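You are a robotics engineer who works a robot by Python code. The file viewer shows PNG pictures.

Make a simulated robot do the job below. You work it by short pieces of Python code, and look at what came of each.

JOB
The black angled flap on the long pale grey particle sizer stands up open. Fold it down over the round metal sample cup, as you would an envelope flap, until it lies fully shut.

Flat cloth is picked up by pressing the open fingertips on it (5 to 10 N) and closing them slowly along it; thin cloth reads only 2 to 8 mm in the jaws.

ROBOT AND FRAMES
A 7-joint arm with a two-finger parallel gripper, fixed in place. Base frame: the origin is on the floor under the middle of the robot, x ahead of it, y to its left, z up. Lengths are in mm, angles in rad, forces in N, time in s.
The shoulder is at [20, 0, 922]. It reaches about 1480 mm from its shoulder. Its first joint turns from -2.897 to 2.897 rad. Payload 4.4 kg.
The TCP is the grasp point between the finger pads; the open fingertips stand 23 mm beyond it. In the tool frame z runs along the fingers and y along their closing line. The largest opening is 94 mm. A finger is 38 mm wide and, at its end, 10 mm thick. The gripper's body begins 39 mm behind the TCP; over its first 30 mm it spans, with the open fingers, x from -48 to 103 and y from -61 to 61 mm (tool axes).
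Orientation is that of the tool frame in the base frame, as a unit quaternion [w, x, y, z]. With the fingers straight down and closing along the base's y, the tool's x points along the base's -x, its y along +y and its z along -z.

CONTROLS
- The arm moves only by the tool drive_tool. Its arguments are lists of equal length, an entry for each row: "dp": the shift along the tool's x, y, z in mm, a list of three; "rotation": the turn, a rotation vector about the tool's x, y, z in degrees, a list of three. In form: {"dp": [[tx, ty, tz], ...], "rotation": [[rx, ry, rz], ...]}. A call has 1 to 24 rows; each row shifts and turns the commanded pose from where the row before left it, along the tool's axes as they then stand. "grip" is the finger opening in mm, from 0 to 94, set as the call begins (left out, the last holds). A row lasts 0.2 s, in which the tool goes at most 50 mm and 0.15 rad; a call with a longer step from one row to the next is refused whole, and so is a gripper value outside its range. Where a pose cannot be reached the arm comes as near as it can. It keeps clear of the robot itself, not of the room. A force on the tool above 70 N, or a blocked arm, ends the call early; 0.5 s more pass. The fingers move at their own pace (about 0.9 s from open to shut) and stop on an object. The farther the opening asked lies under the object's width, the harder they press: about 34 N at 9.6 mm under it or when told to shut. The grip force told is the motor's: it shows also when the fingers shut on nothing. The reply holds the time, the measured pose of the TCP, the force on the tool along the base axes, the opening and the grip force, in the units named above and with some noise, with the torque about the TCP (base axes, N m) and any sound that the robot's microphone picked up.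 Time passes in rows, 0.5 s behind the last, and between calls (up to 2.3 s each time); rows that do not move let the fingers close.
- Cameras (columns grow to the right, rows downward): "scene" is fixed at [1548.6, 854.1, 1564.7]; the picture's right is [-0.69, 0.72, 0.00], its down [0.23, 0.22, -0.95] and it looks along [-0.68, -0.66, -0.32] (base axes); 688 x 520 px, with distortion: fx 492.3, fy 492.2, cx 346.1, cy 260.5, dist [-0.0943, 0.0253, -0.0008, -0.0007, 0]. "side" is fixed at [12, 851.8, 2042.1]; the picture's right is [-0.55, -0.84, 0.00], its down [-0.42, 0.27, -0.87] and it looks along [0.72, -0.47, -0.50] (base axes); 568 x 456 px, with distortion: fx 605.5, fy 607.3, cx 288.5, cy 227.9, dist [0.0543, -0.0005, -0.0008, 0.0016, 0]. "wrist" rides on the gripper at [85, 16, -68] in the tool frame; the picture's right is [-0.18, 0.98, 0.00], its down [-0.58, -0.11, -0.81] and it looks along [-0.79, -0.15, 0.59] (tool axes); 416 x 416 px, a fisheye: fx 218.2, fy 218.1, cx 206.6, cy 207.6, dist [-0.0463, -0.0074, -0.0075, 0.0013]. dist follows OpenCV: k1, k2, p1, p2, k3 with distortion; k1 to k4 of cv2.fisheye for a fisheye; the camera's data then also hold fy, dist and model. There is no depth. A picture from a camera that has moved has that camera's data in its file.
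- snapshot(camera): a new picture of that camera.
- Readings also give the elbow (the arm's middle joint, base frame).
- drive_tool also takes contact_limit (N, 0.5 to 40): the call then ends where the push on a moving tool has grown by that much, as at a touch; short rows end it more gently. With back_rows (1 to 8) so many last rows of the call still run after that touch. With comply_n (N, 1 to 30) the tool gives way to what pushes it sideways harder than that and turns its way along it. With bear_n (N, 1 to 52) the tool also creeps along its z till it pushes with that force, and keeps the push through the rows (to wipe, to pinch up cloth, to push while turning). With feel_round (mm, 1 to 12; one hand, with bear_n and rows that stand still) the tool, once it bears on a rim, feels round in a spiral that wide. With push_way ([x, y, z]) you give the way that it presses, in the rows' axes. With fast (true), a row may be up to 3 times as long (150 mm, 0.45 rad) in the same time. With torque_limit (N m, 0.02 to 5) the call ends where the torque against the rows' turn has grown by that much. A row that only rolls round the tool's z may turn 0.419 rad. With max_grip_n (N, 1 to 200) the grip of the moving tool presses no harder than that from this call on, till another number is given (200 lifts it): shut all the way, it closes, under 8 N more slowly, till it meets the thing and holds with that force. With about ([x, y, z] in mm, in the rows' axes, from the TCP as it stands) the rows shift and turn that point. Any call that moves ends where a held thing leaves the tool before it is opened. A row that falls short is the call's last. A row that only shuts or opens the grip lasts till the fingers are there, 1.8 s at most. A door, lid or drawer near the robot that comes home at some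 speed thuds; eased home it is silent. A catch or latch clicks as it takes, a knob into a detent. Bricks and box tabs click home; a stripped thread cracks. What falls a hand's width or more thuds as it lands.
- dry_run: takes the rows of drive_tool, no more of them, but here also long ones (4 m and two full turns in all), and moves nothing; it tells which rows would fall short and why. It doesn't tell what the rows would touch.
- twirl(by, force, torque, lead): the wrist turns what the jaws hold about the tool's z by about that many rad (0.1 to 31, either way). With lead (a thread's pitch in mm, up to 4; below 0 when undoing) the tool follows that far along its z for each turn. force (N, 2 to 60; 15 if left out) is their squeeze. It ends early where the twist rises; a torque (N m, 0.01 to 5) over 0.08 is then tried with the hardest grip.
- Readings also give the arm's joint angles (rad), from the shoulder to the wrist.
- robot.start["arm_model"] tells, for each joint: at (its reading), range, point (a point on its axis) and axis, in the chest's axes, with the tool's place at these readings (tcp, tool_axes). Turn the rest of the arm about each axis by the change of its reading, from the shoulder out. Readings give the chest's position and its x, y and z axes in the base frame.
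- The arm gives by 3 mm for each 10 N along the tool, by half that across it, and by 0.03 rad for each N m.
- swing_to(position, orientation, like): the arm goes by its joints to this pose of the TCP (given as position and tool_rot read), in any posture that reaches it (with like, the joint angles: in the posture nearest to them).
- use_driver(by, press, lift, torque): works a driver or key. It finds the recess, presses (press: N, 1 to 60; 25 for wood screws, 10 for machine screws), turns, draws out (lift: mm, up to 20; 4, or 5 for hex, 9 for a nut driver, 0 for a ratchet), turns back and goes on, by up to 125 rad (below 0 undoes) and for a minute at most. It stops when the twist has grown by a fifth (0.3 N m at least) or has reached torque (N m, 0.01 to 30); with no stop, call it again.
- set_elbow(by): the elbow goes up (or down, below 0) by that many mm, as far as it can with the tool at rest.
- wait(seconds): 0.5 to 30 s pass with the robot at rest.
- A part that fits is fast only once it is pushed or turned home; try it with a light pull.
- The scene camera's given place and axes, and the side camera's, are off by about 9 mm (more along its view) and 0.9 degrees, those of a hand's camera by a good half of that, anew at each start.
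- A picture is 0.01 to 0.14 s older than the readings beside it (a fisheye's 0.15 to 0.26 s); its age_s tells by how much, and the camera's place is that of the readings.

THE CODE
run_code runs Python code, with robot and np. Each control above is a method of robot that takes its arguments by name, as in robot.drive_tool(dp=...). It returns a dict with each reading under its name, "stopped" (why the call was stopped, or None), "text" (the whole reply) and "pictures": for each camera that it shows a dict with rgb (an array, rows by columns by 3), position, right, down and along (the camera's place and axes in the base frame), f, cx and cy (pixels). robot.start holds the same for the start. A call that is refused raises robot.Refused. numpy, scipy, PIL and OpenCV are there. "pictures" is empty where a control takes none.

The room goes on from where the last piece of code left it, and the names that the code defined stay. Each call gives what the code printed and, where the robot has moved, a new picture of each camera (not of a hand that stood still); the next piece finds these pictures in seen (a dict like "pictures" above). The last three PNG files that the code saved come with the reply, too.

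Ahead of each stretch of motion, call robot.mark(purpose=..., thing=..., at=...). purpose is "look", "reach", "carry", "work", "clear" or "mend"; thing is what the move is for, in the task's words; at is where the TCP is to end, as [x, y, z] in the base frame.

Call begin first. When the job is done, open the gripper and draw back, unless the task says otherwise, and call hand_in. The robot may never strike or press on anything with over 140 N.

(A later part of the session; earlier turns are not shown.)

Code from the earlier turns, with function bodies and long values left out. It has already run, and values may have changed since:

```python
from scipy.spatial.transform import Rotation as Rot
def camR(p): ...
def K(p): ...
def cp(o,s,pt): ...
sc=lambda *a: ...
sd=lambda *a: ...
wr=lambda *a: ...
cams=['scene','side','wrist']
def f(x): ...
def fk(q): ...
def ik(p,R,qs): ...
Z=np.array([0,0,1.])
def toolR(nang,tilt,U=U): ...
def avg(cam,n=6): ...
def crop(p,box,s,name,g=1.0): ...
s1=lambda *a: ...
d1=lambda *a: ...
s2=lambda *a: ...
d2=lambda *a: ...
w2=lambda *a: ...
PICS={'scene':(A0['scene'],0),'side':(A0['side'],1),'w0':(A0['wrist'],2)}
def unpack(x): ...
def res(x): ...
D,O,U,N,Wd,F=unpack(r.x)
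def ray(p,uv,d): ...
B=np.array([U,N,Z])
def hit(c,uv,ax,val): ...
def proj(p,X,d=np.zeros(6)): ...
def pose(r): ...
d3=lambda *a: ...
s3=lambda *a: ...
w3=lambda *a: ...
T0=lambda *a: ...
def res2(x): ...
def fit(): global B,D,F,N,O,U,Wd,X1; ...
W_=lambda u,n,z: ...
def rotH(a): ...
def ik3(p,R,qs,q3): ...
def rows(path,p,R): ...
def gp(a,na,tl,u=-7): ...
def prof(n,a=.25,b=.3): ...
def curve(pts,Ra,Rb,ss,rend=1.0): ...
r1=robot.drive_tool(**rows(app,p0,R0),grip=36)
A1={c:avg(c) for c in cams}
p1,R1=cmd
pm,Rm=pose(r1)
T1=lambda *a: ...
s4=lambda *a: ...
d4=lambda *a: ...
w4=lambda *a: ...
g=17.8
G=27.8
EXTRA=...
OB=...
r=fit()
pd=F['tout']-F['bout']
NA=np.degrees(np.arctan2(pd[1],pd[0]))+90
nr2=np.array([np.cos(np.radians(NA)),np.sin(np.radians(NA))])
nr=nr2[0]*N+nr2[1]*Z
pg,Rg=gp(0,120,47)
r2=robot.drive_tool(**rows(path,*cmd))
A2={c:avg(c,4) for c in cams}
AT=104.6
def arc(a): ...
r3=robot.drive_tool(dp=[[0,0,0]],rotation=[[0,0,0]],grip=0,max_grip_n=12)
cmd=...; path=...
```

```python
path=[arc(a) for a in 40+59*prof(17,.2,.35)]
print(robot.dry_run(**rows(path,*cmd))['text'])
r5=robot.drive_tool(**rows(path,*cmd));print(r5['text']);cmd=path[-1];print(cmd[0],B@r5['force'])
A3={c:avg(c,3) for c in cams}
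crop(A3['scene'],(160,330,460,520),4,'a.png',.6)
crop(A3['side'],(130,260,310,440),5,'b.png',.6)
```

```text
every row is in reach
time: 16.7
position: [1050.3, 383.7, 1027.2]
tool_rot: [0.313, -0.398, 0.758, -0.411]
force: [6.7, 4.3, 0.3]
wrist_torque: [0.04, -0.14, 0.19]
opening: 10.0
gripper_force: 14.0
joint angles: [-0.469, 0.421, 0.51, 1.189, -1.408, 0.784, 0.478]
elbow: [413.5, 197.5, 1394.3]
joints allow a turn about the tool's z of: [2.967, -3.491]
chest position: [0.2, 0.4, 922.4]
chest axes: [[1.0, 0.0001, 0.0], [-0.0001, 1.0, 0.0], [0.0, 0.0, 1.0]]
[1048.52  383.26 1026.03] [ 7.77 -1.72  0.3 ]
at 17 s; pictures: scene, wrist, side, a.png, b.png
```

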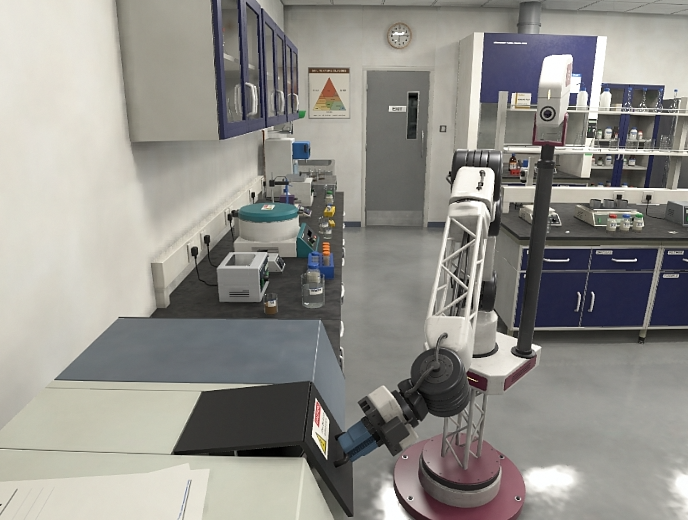

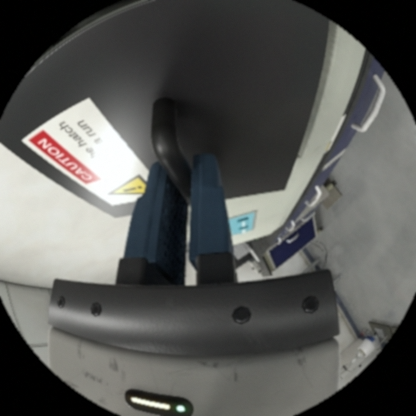

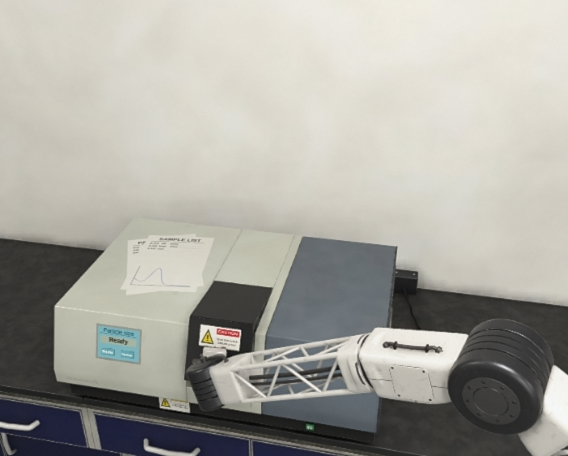

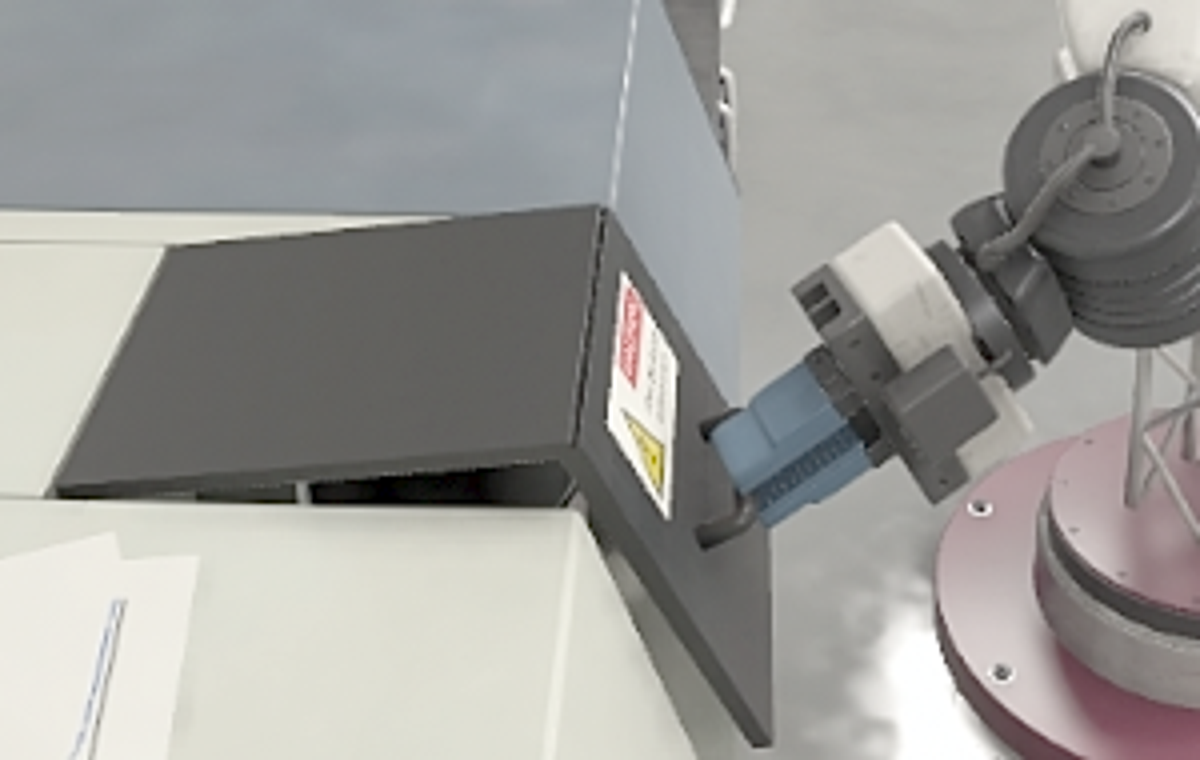

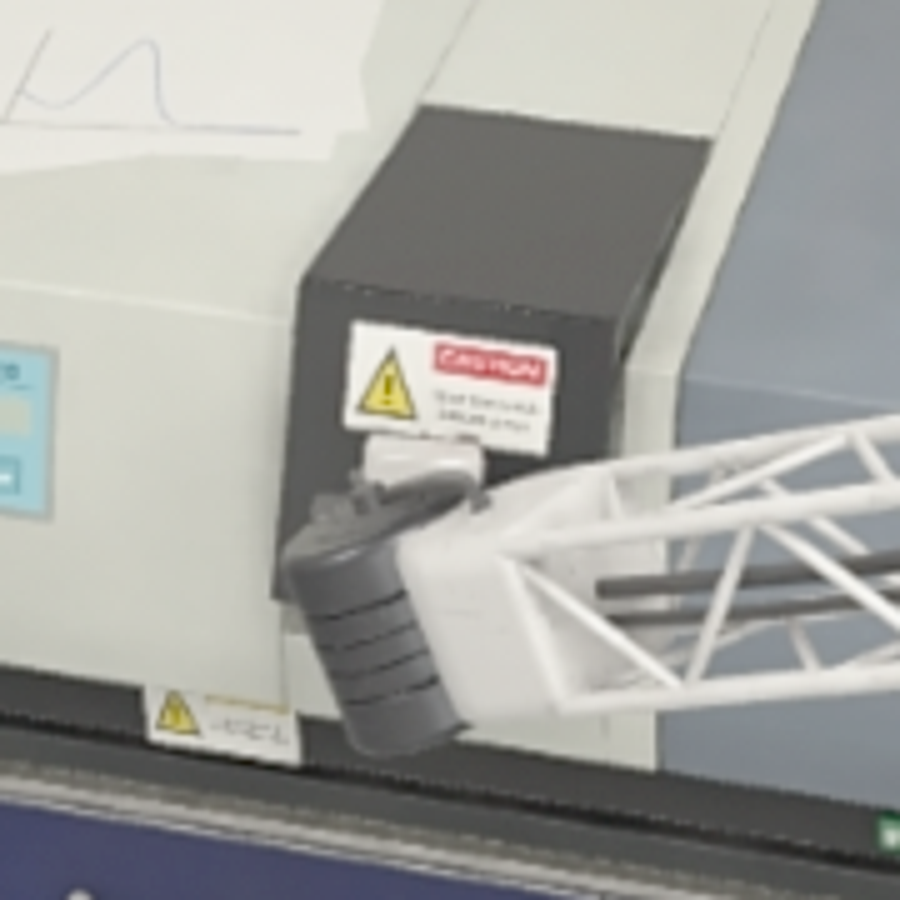

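```python
path=[arc(a) for a in np.arange(99.6,108.1,.6)]
r6=robot.drive_tool(**rows(path,*cmd),contact_limit=6);print(r6['text']);print(B@r6['force'])
pm,Rm=pose(r6);aa=np.arange(98,110,.1);print('angle',aa[np.argmin([np.linalg.norm(arc(a)[0]-pm) for a in aa])])
A4={c:avg(c,3) for c in cams}
crop(A4['scene'],(160,330,460,520),4,'a.png',.6)
crop(A4['side'],(130,260,310,440),5,'b.png',.6)
crop(A4['wrist'],(0,0,416,416),2,'c.png',.7)
```

```text
time: 20.1
position: [1056.8, 377.4, 993.6]
tool_rot: [0.327, -0.392, 0.726, -0.461]
force: [-2.1, -0.1, -0.1]
wrist_torque: [-0.12, 0.08, -0.05]
opening: 10.0
gripper_force: 13.4
joint angles: [-0.469, 0.433, 0.571, 1.168, -1.595, 0.843, 0.607]
elbow: [424.8, 205.5, 1370.5]
joints allow a turn about the tool's z of: [2.793, -3.665]
chest position: [0.2, 0.4, 922.4]
chest axes: [[1.0, 0.0, 0.0], [0.0, 1.0, 0.0], [0.0, 0.0, 1.0]]
stopped in row 14: the force on the tool changed by as much as was asked; the commanded pose now lies on the row's line, as far along as the tool got
[-1.55  1.42 -0.1 ]
angle 106.09999999999954
at 20 s; pictures: scene, wrist, side, a.png, b.png, c.png
```

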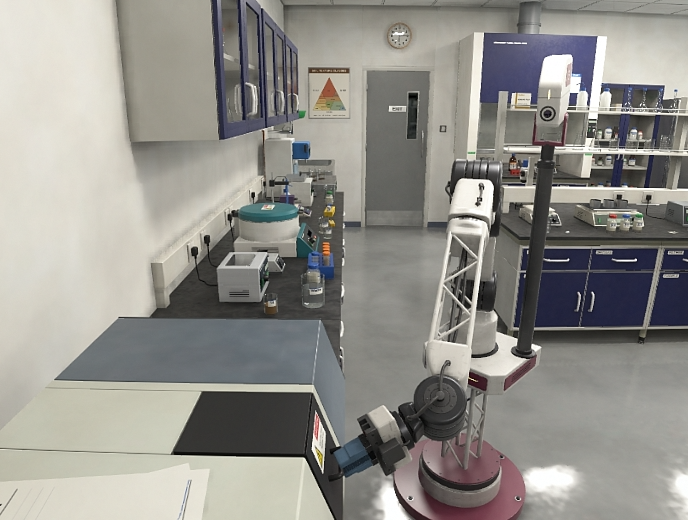

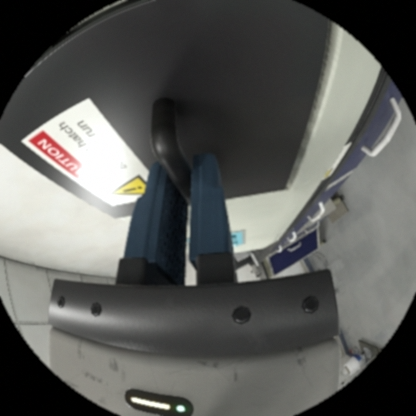

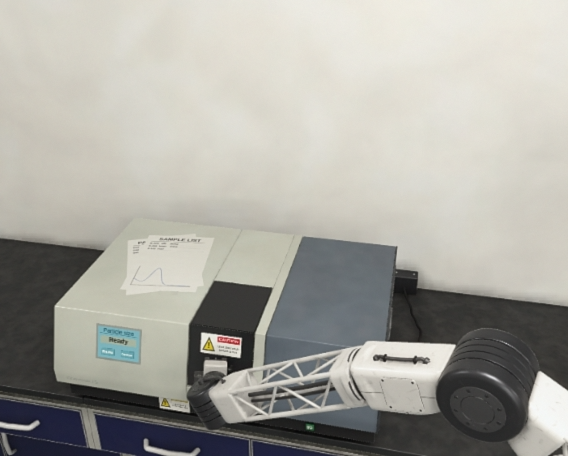

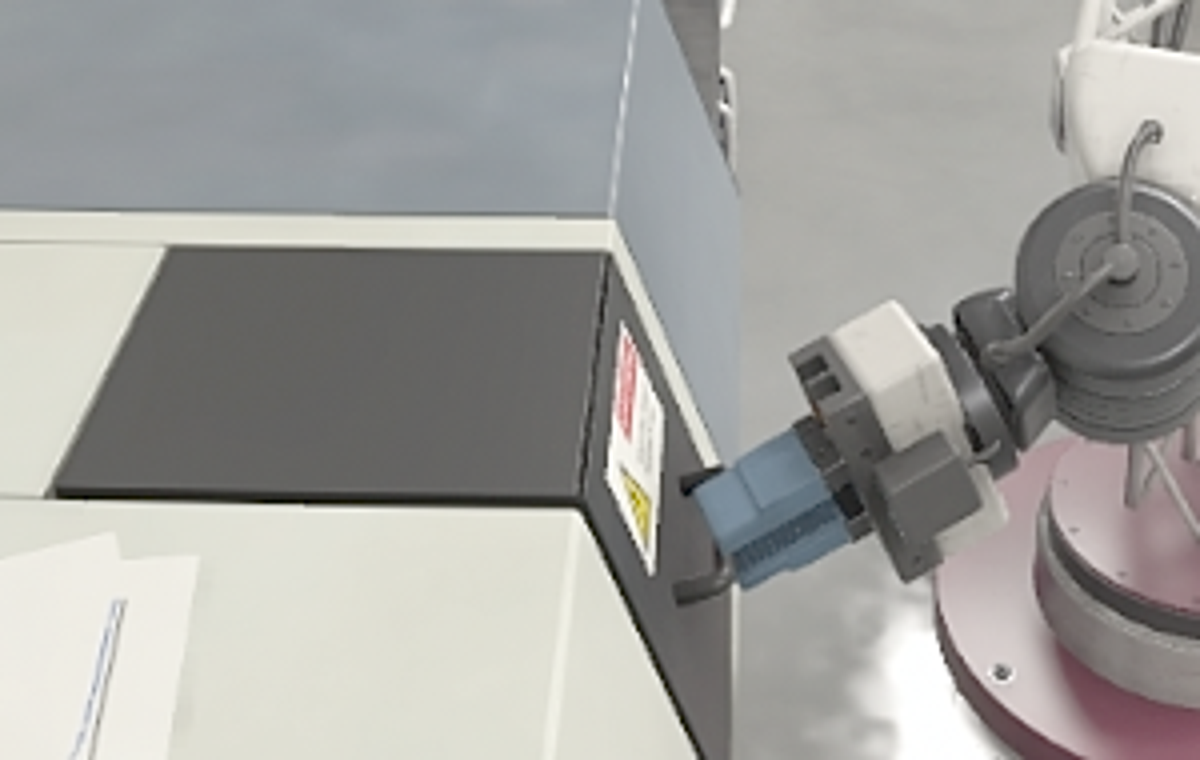

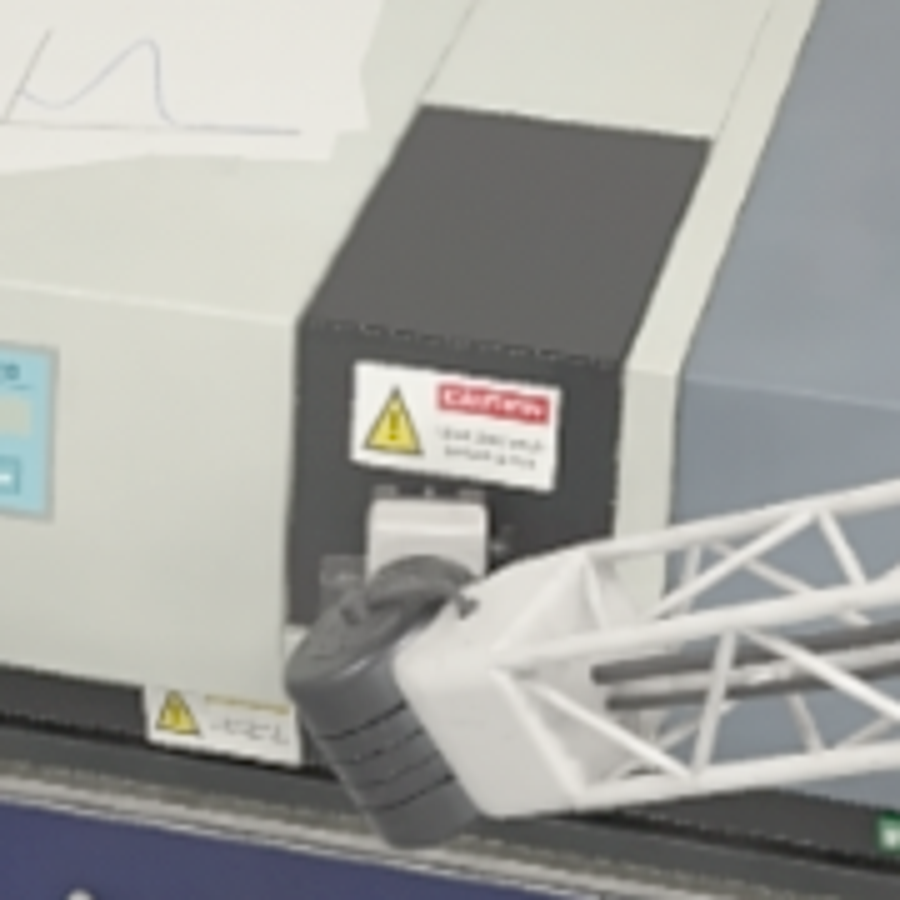

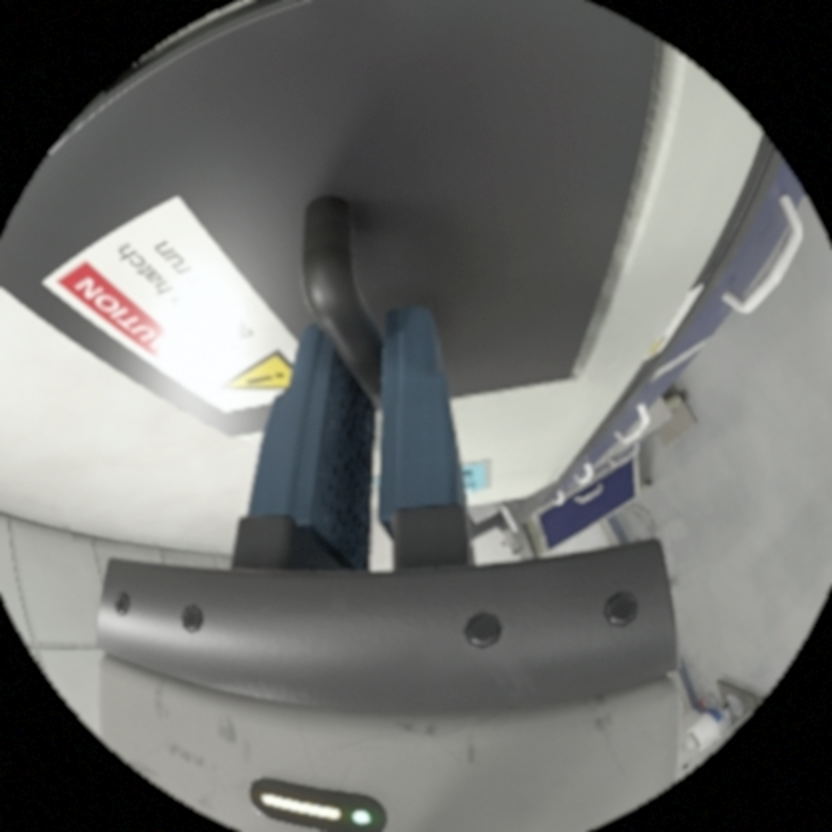

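```python
robot.mark(purpose="clear",thing="black angled flap",at=(pm-140*Rm[:,2]).tolist())
st=np.diff(np.r_[0,140*prof(8,.4,.35)])
dp=[[0,0,0]]+[[0,0,-float(s)] for s in st]
r7=robot.drive_tool(dp=dp,rotation=[[0,0,0]]*len(dp),grip=60);print(r7['text'])
A5={c:avg(c,3) for c in cams}
crop(A5['scene'],(160,330,460,520),4,'a.png',.6)
crop(A5['side'],(130,260,310,440),5,'b.png',.6)
crop(A5['wrist'],(0,0,416,416),2,'c.png',.7)
```

```text
time: 22.8
position: [937.9, 436.4, 1045.0]
tool_rot: [0.328, -0.392, 0.724, -0.463]
force: [0.5, -0.3, -0.4]
wrist_torque: [-0.01, -0.02, -0.04]
opening: 59.8
gripper_force: 0.0
joint angles: [-0.586, 0.278, 0.602, 1.304, -1.545, 0.944, 0.623]
elbow: [342.0, 208.4, 1427.8]
joints allow a turn about the tool's z of: [2.793, -3.665]
chest position: [0.2, 0.4, 922.4]
chest axes: [[1.0, 0.0, 0.0], [0.0, 1.0, 0.0], [0.0, 0.0, 1.0]]
at 23 s; pictures: scene, wrist, side, a.png, b.png, c.png
```

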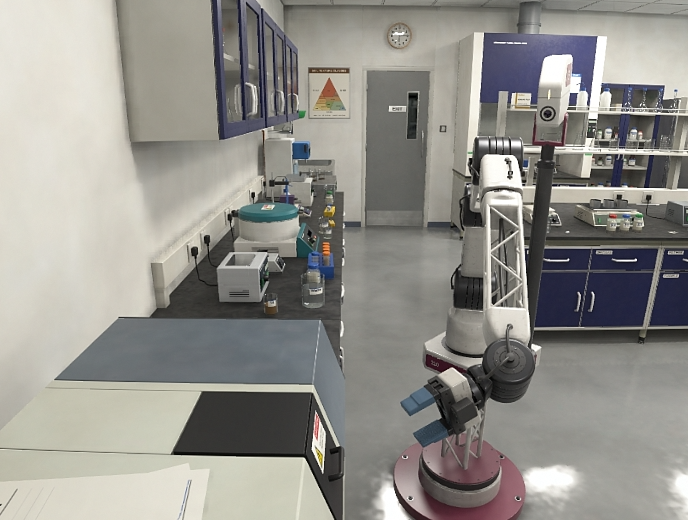

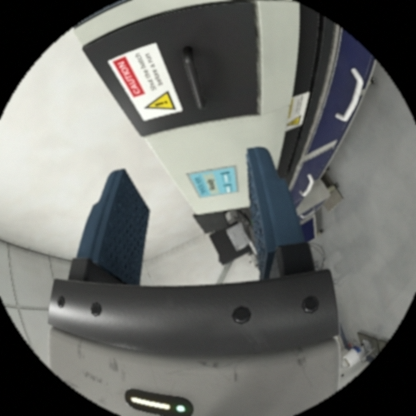

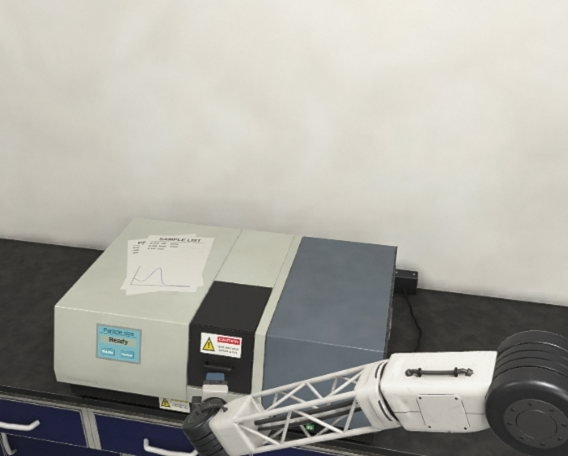

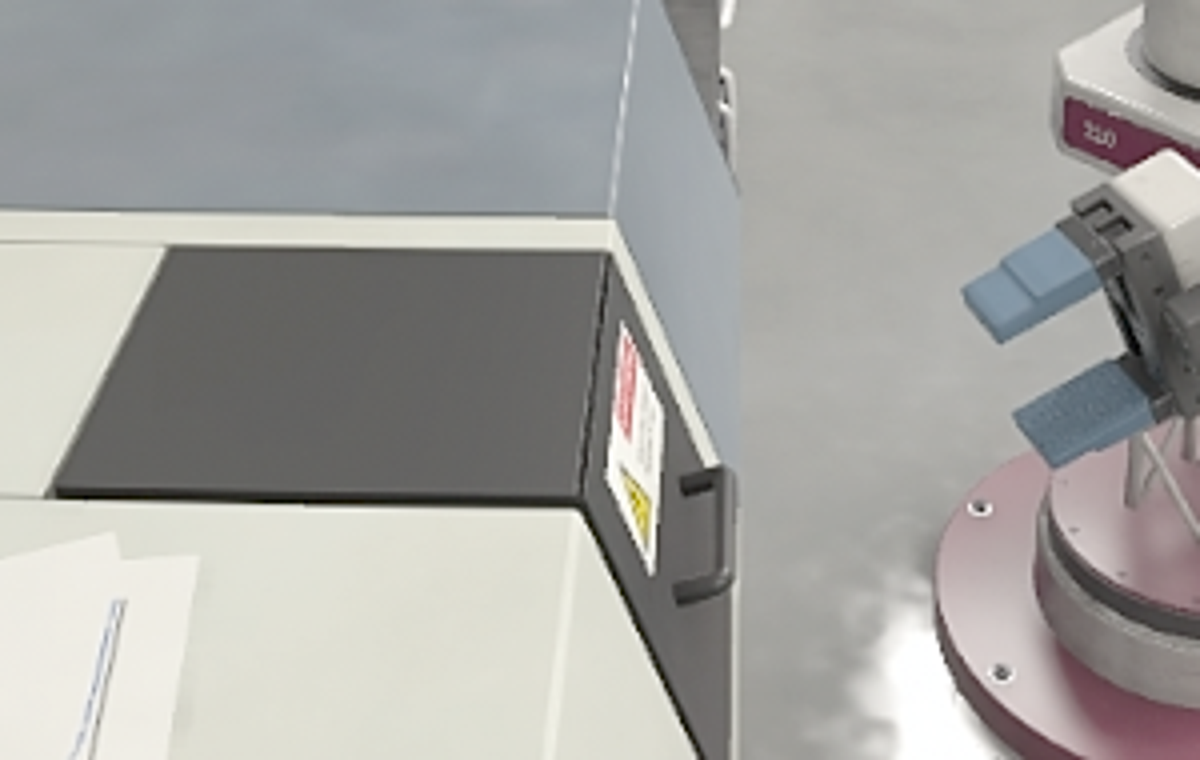

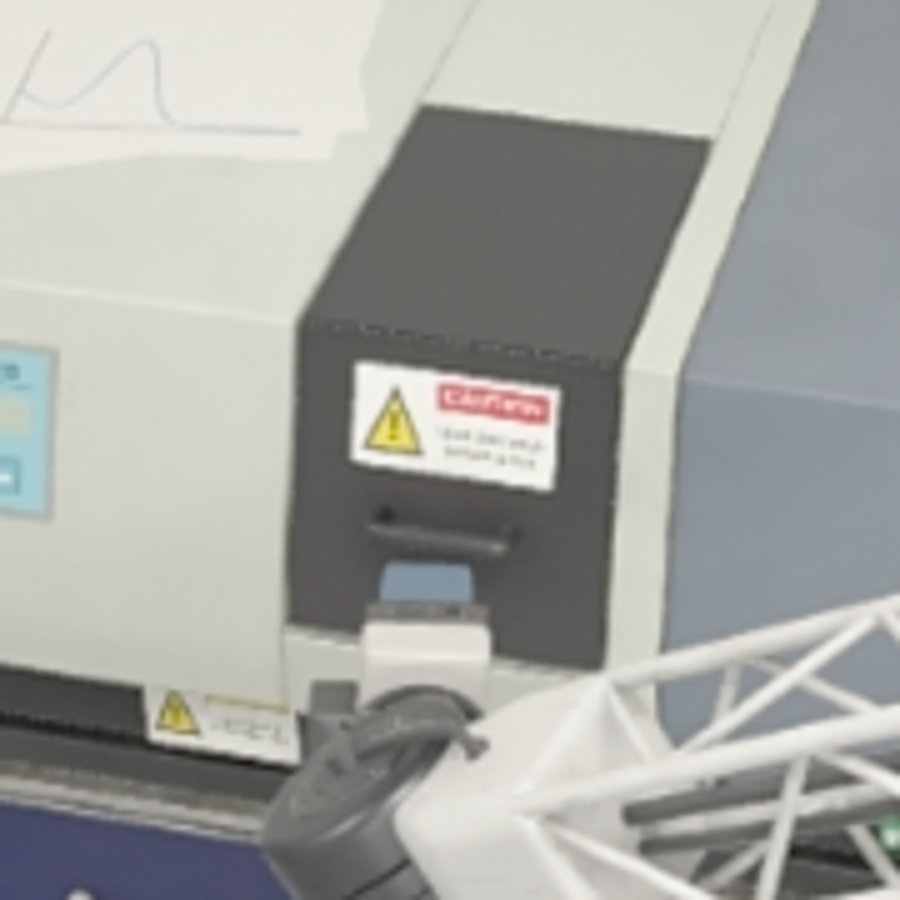

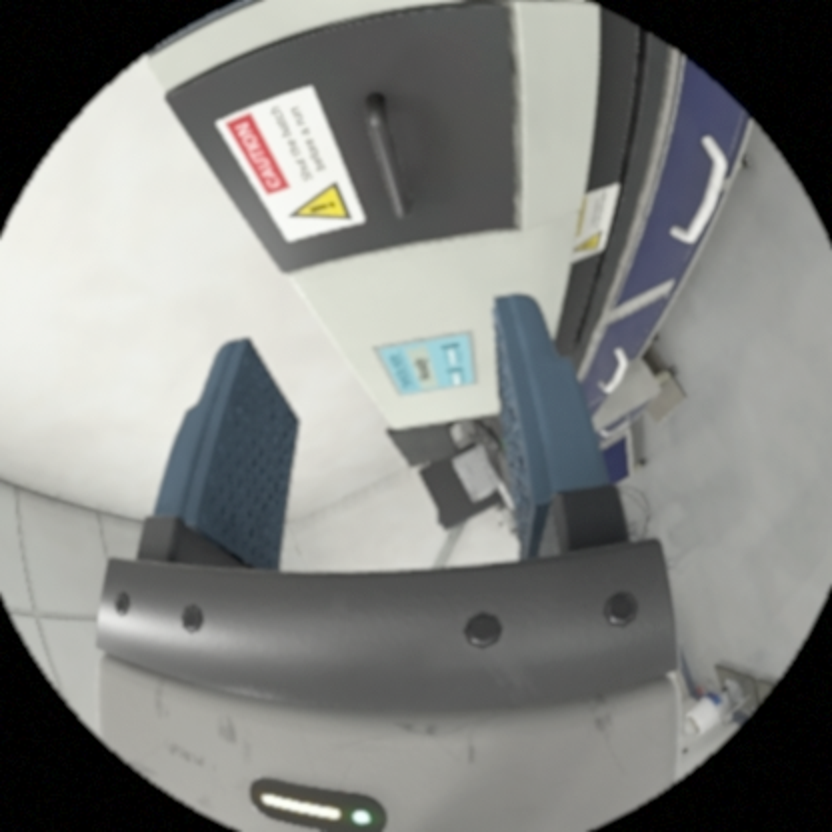

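Request:
hand_in()

```text
Handed in.
```

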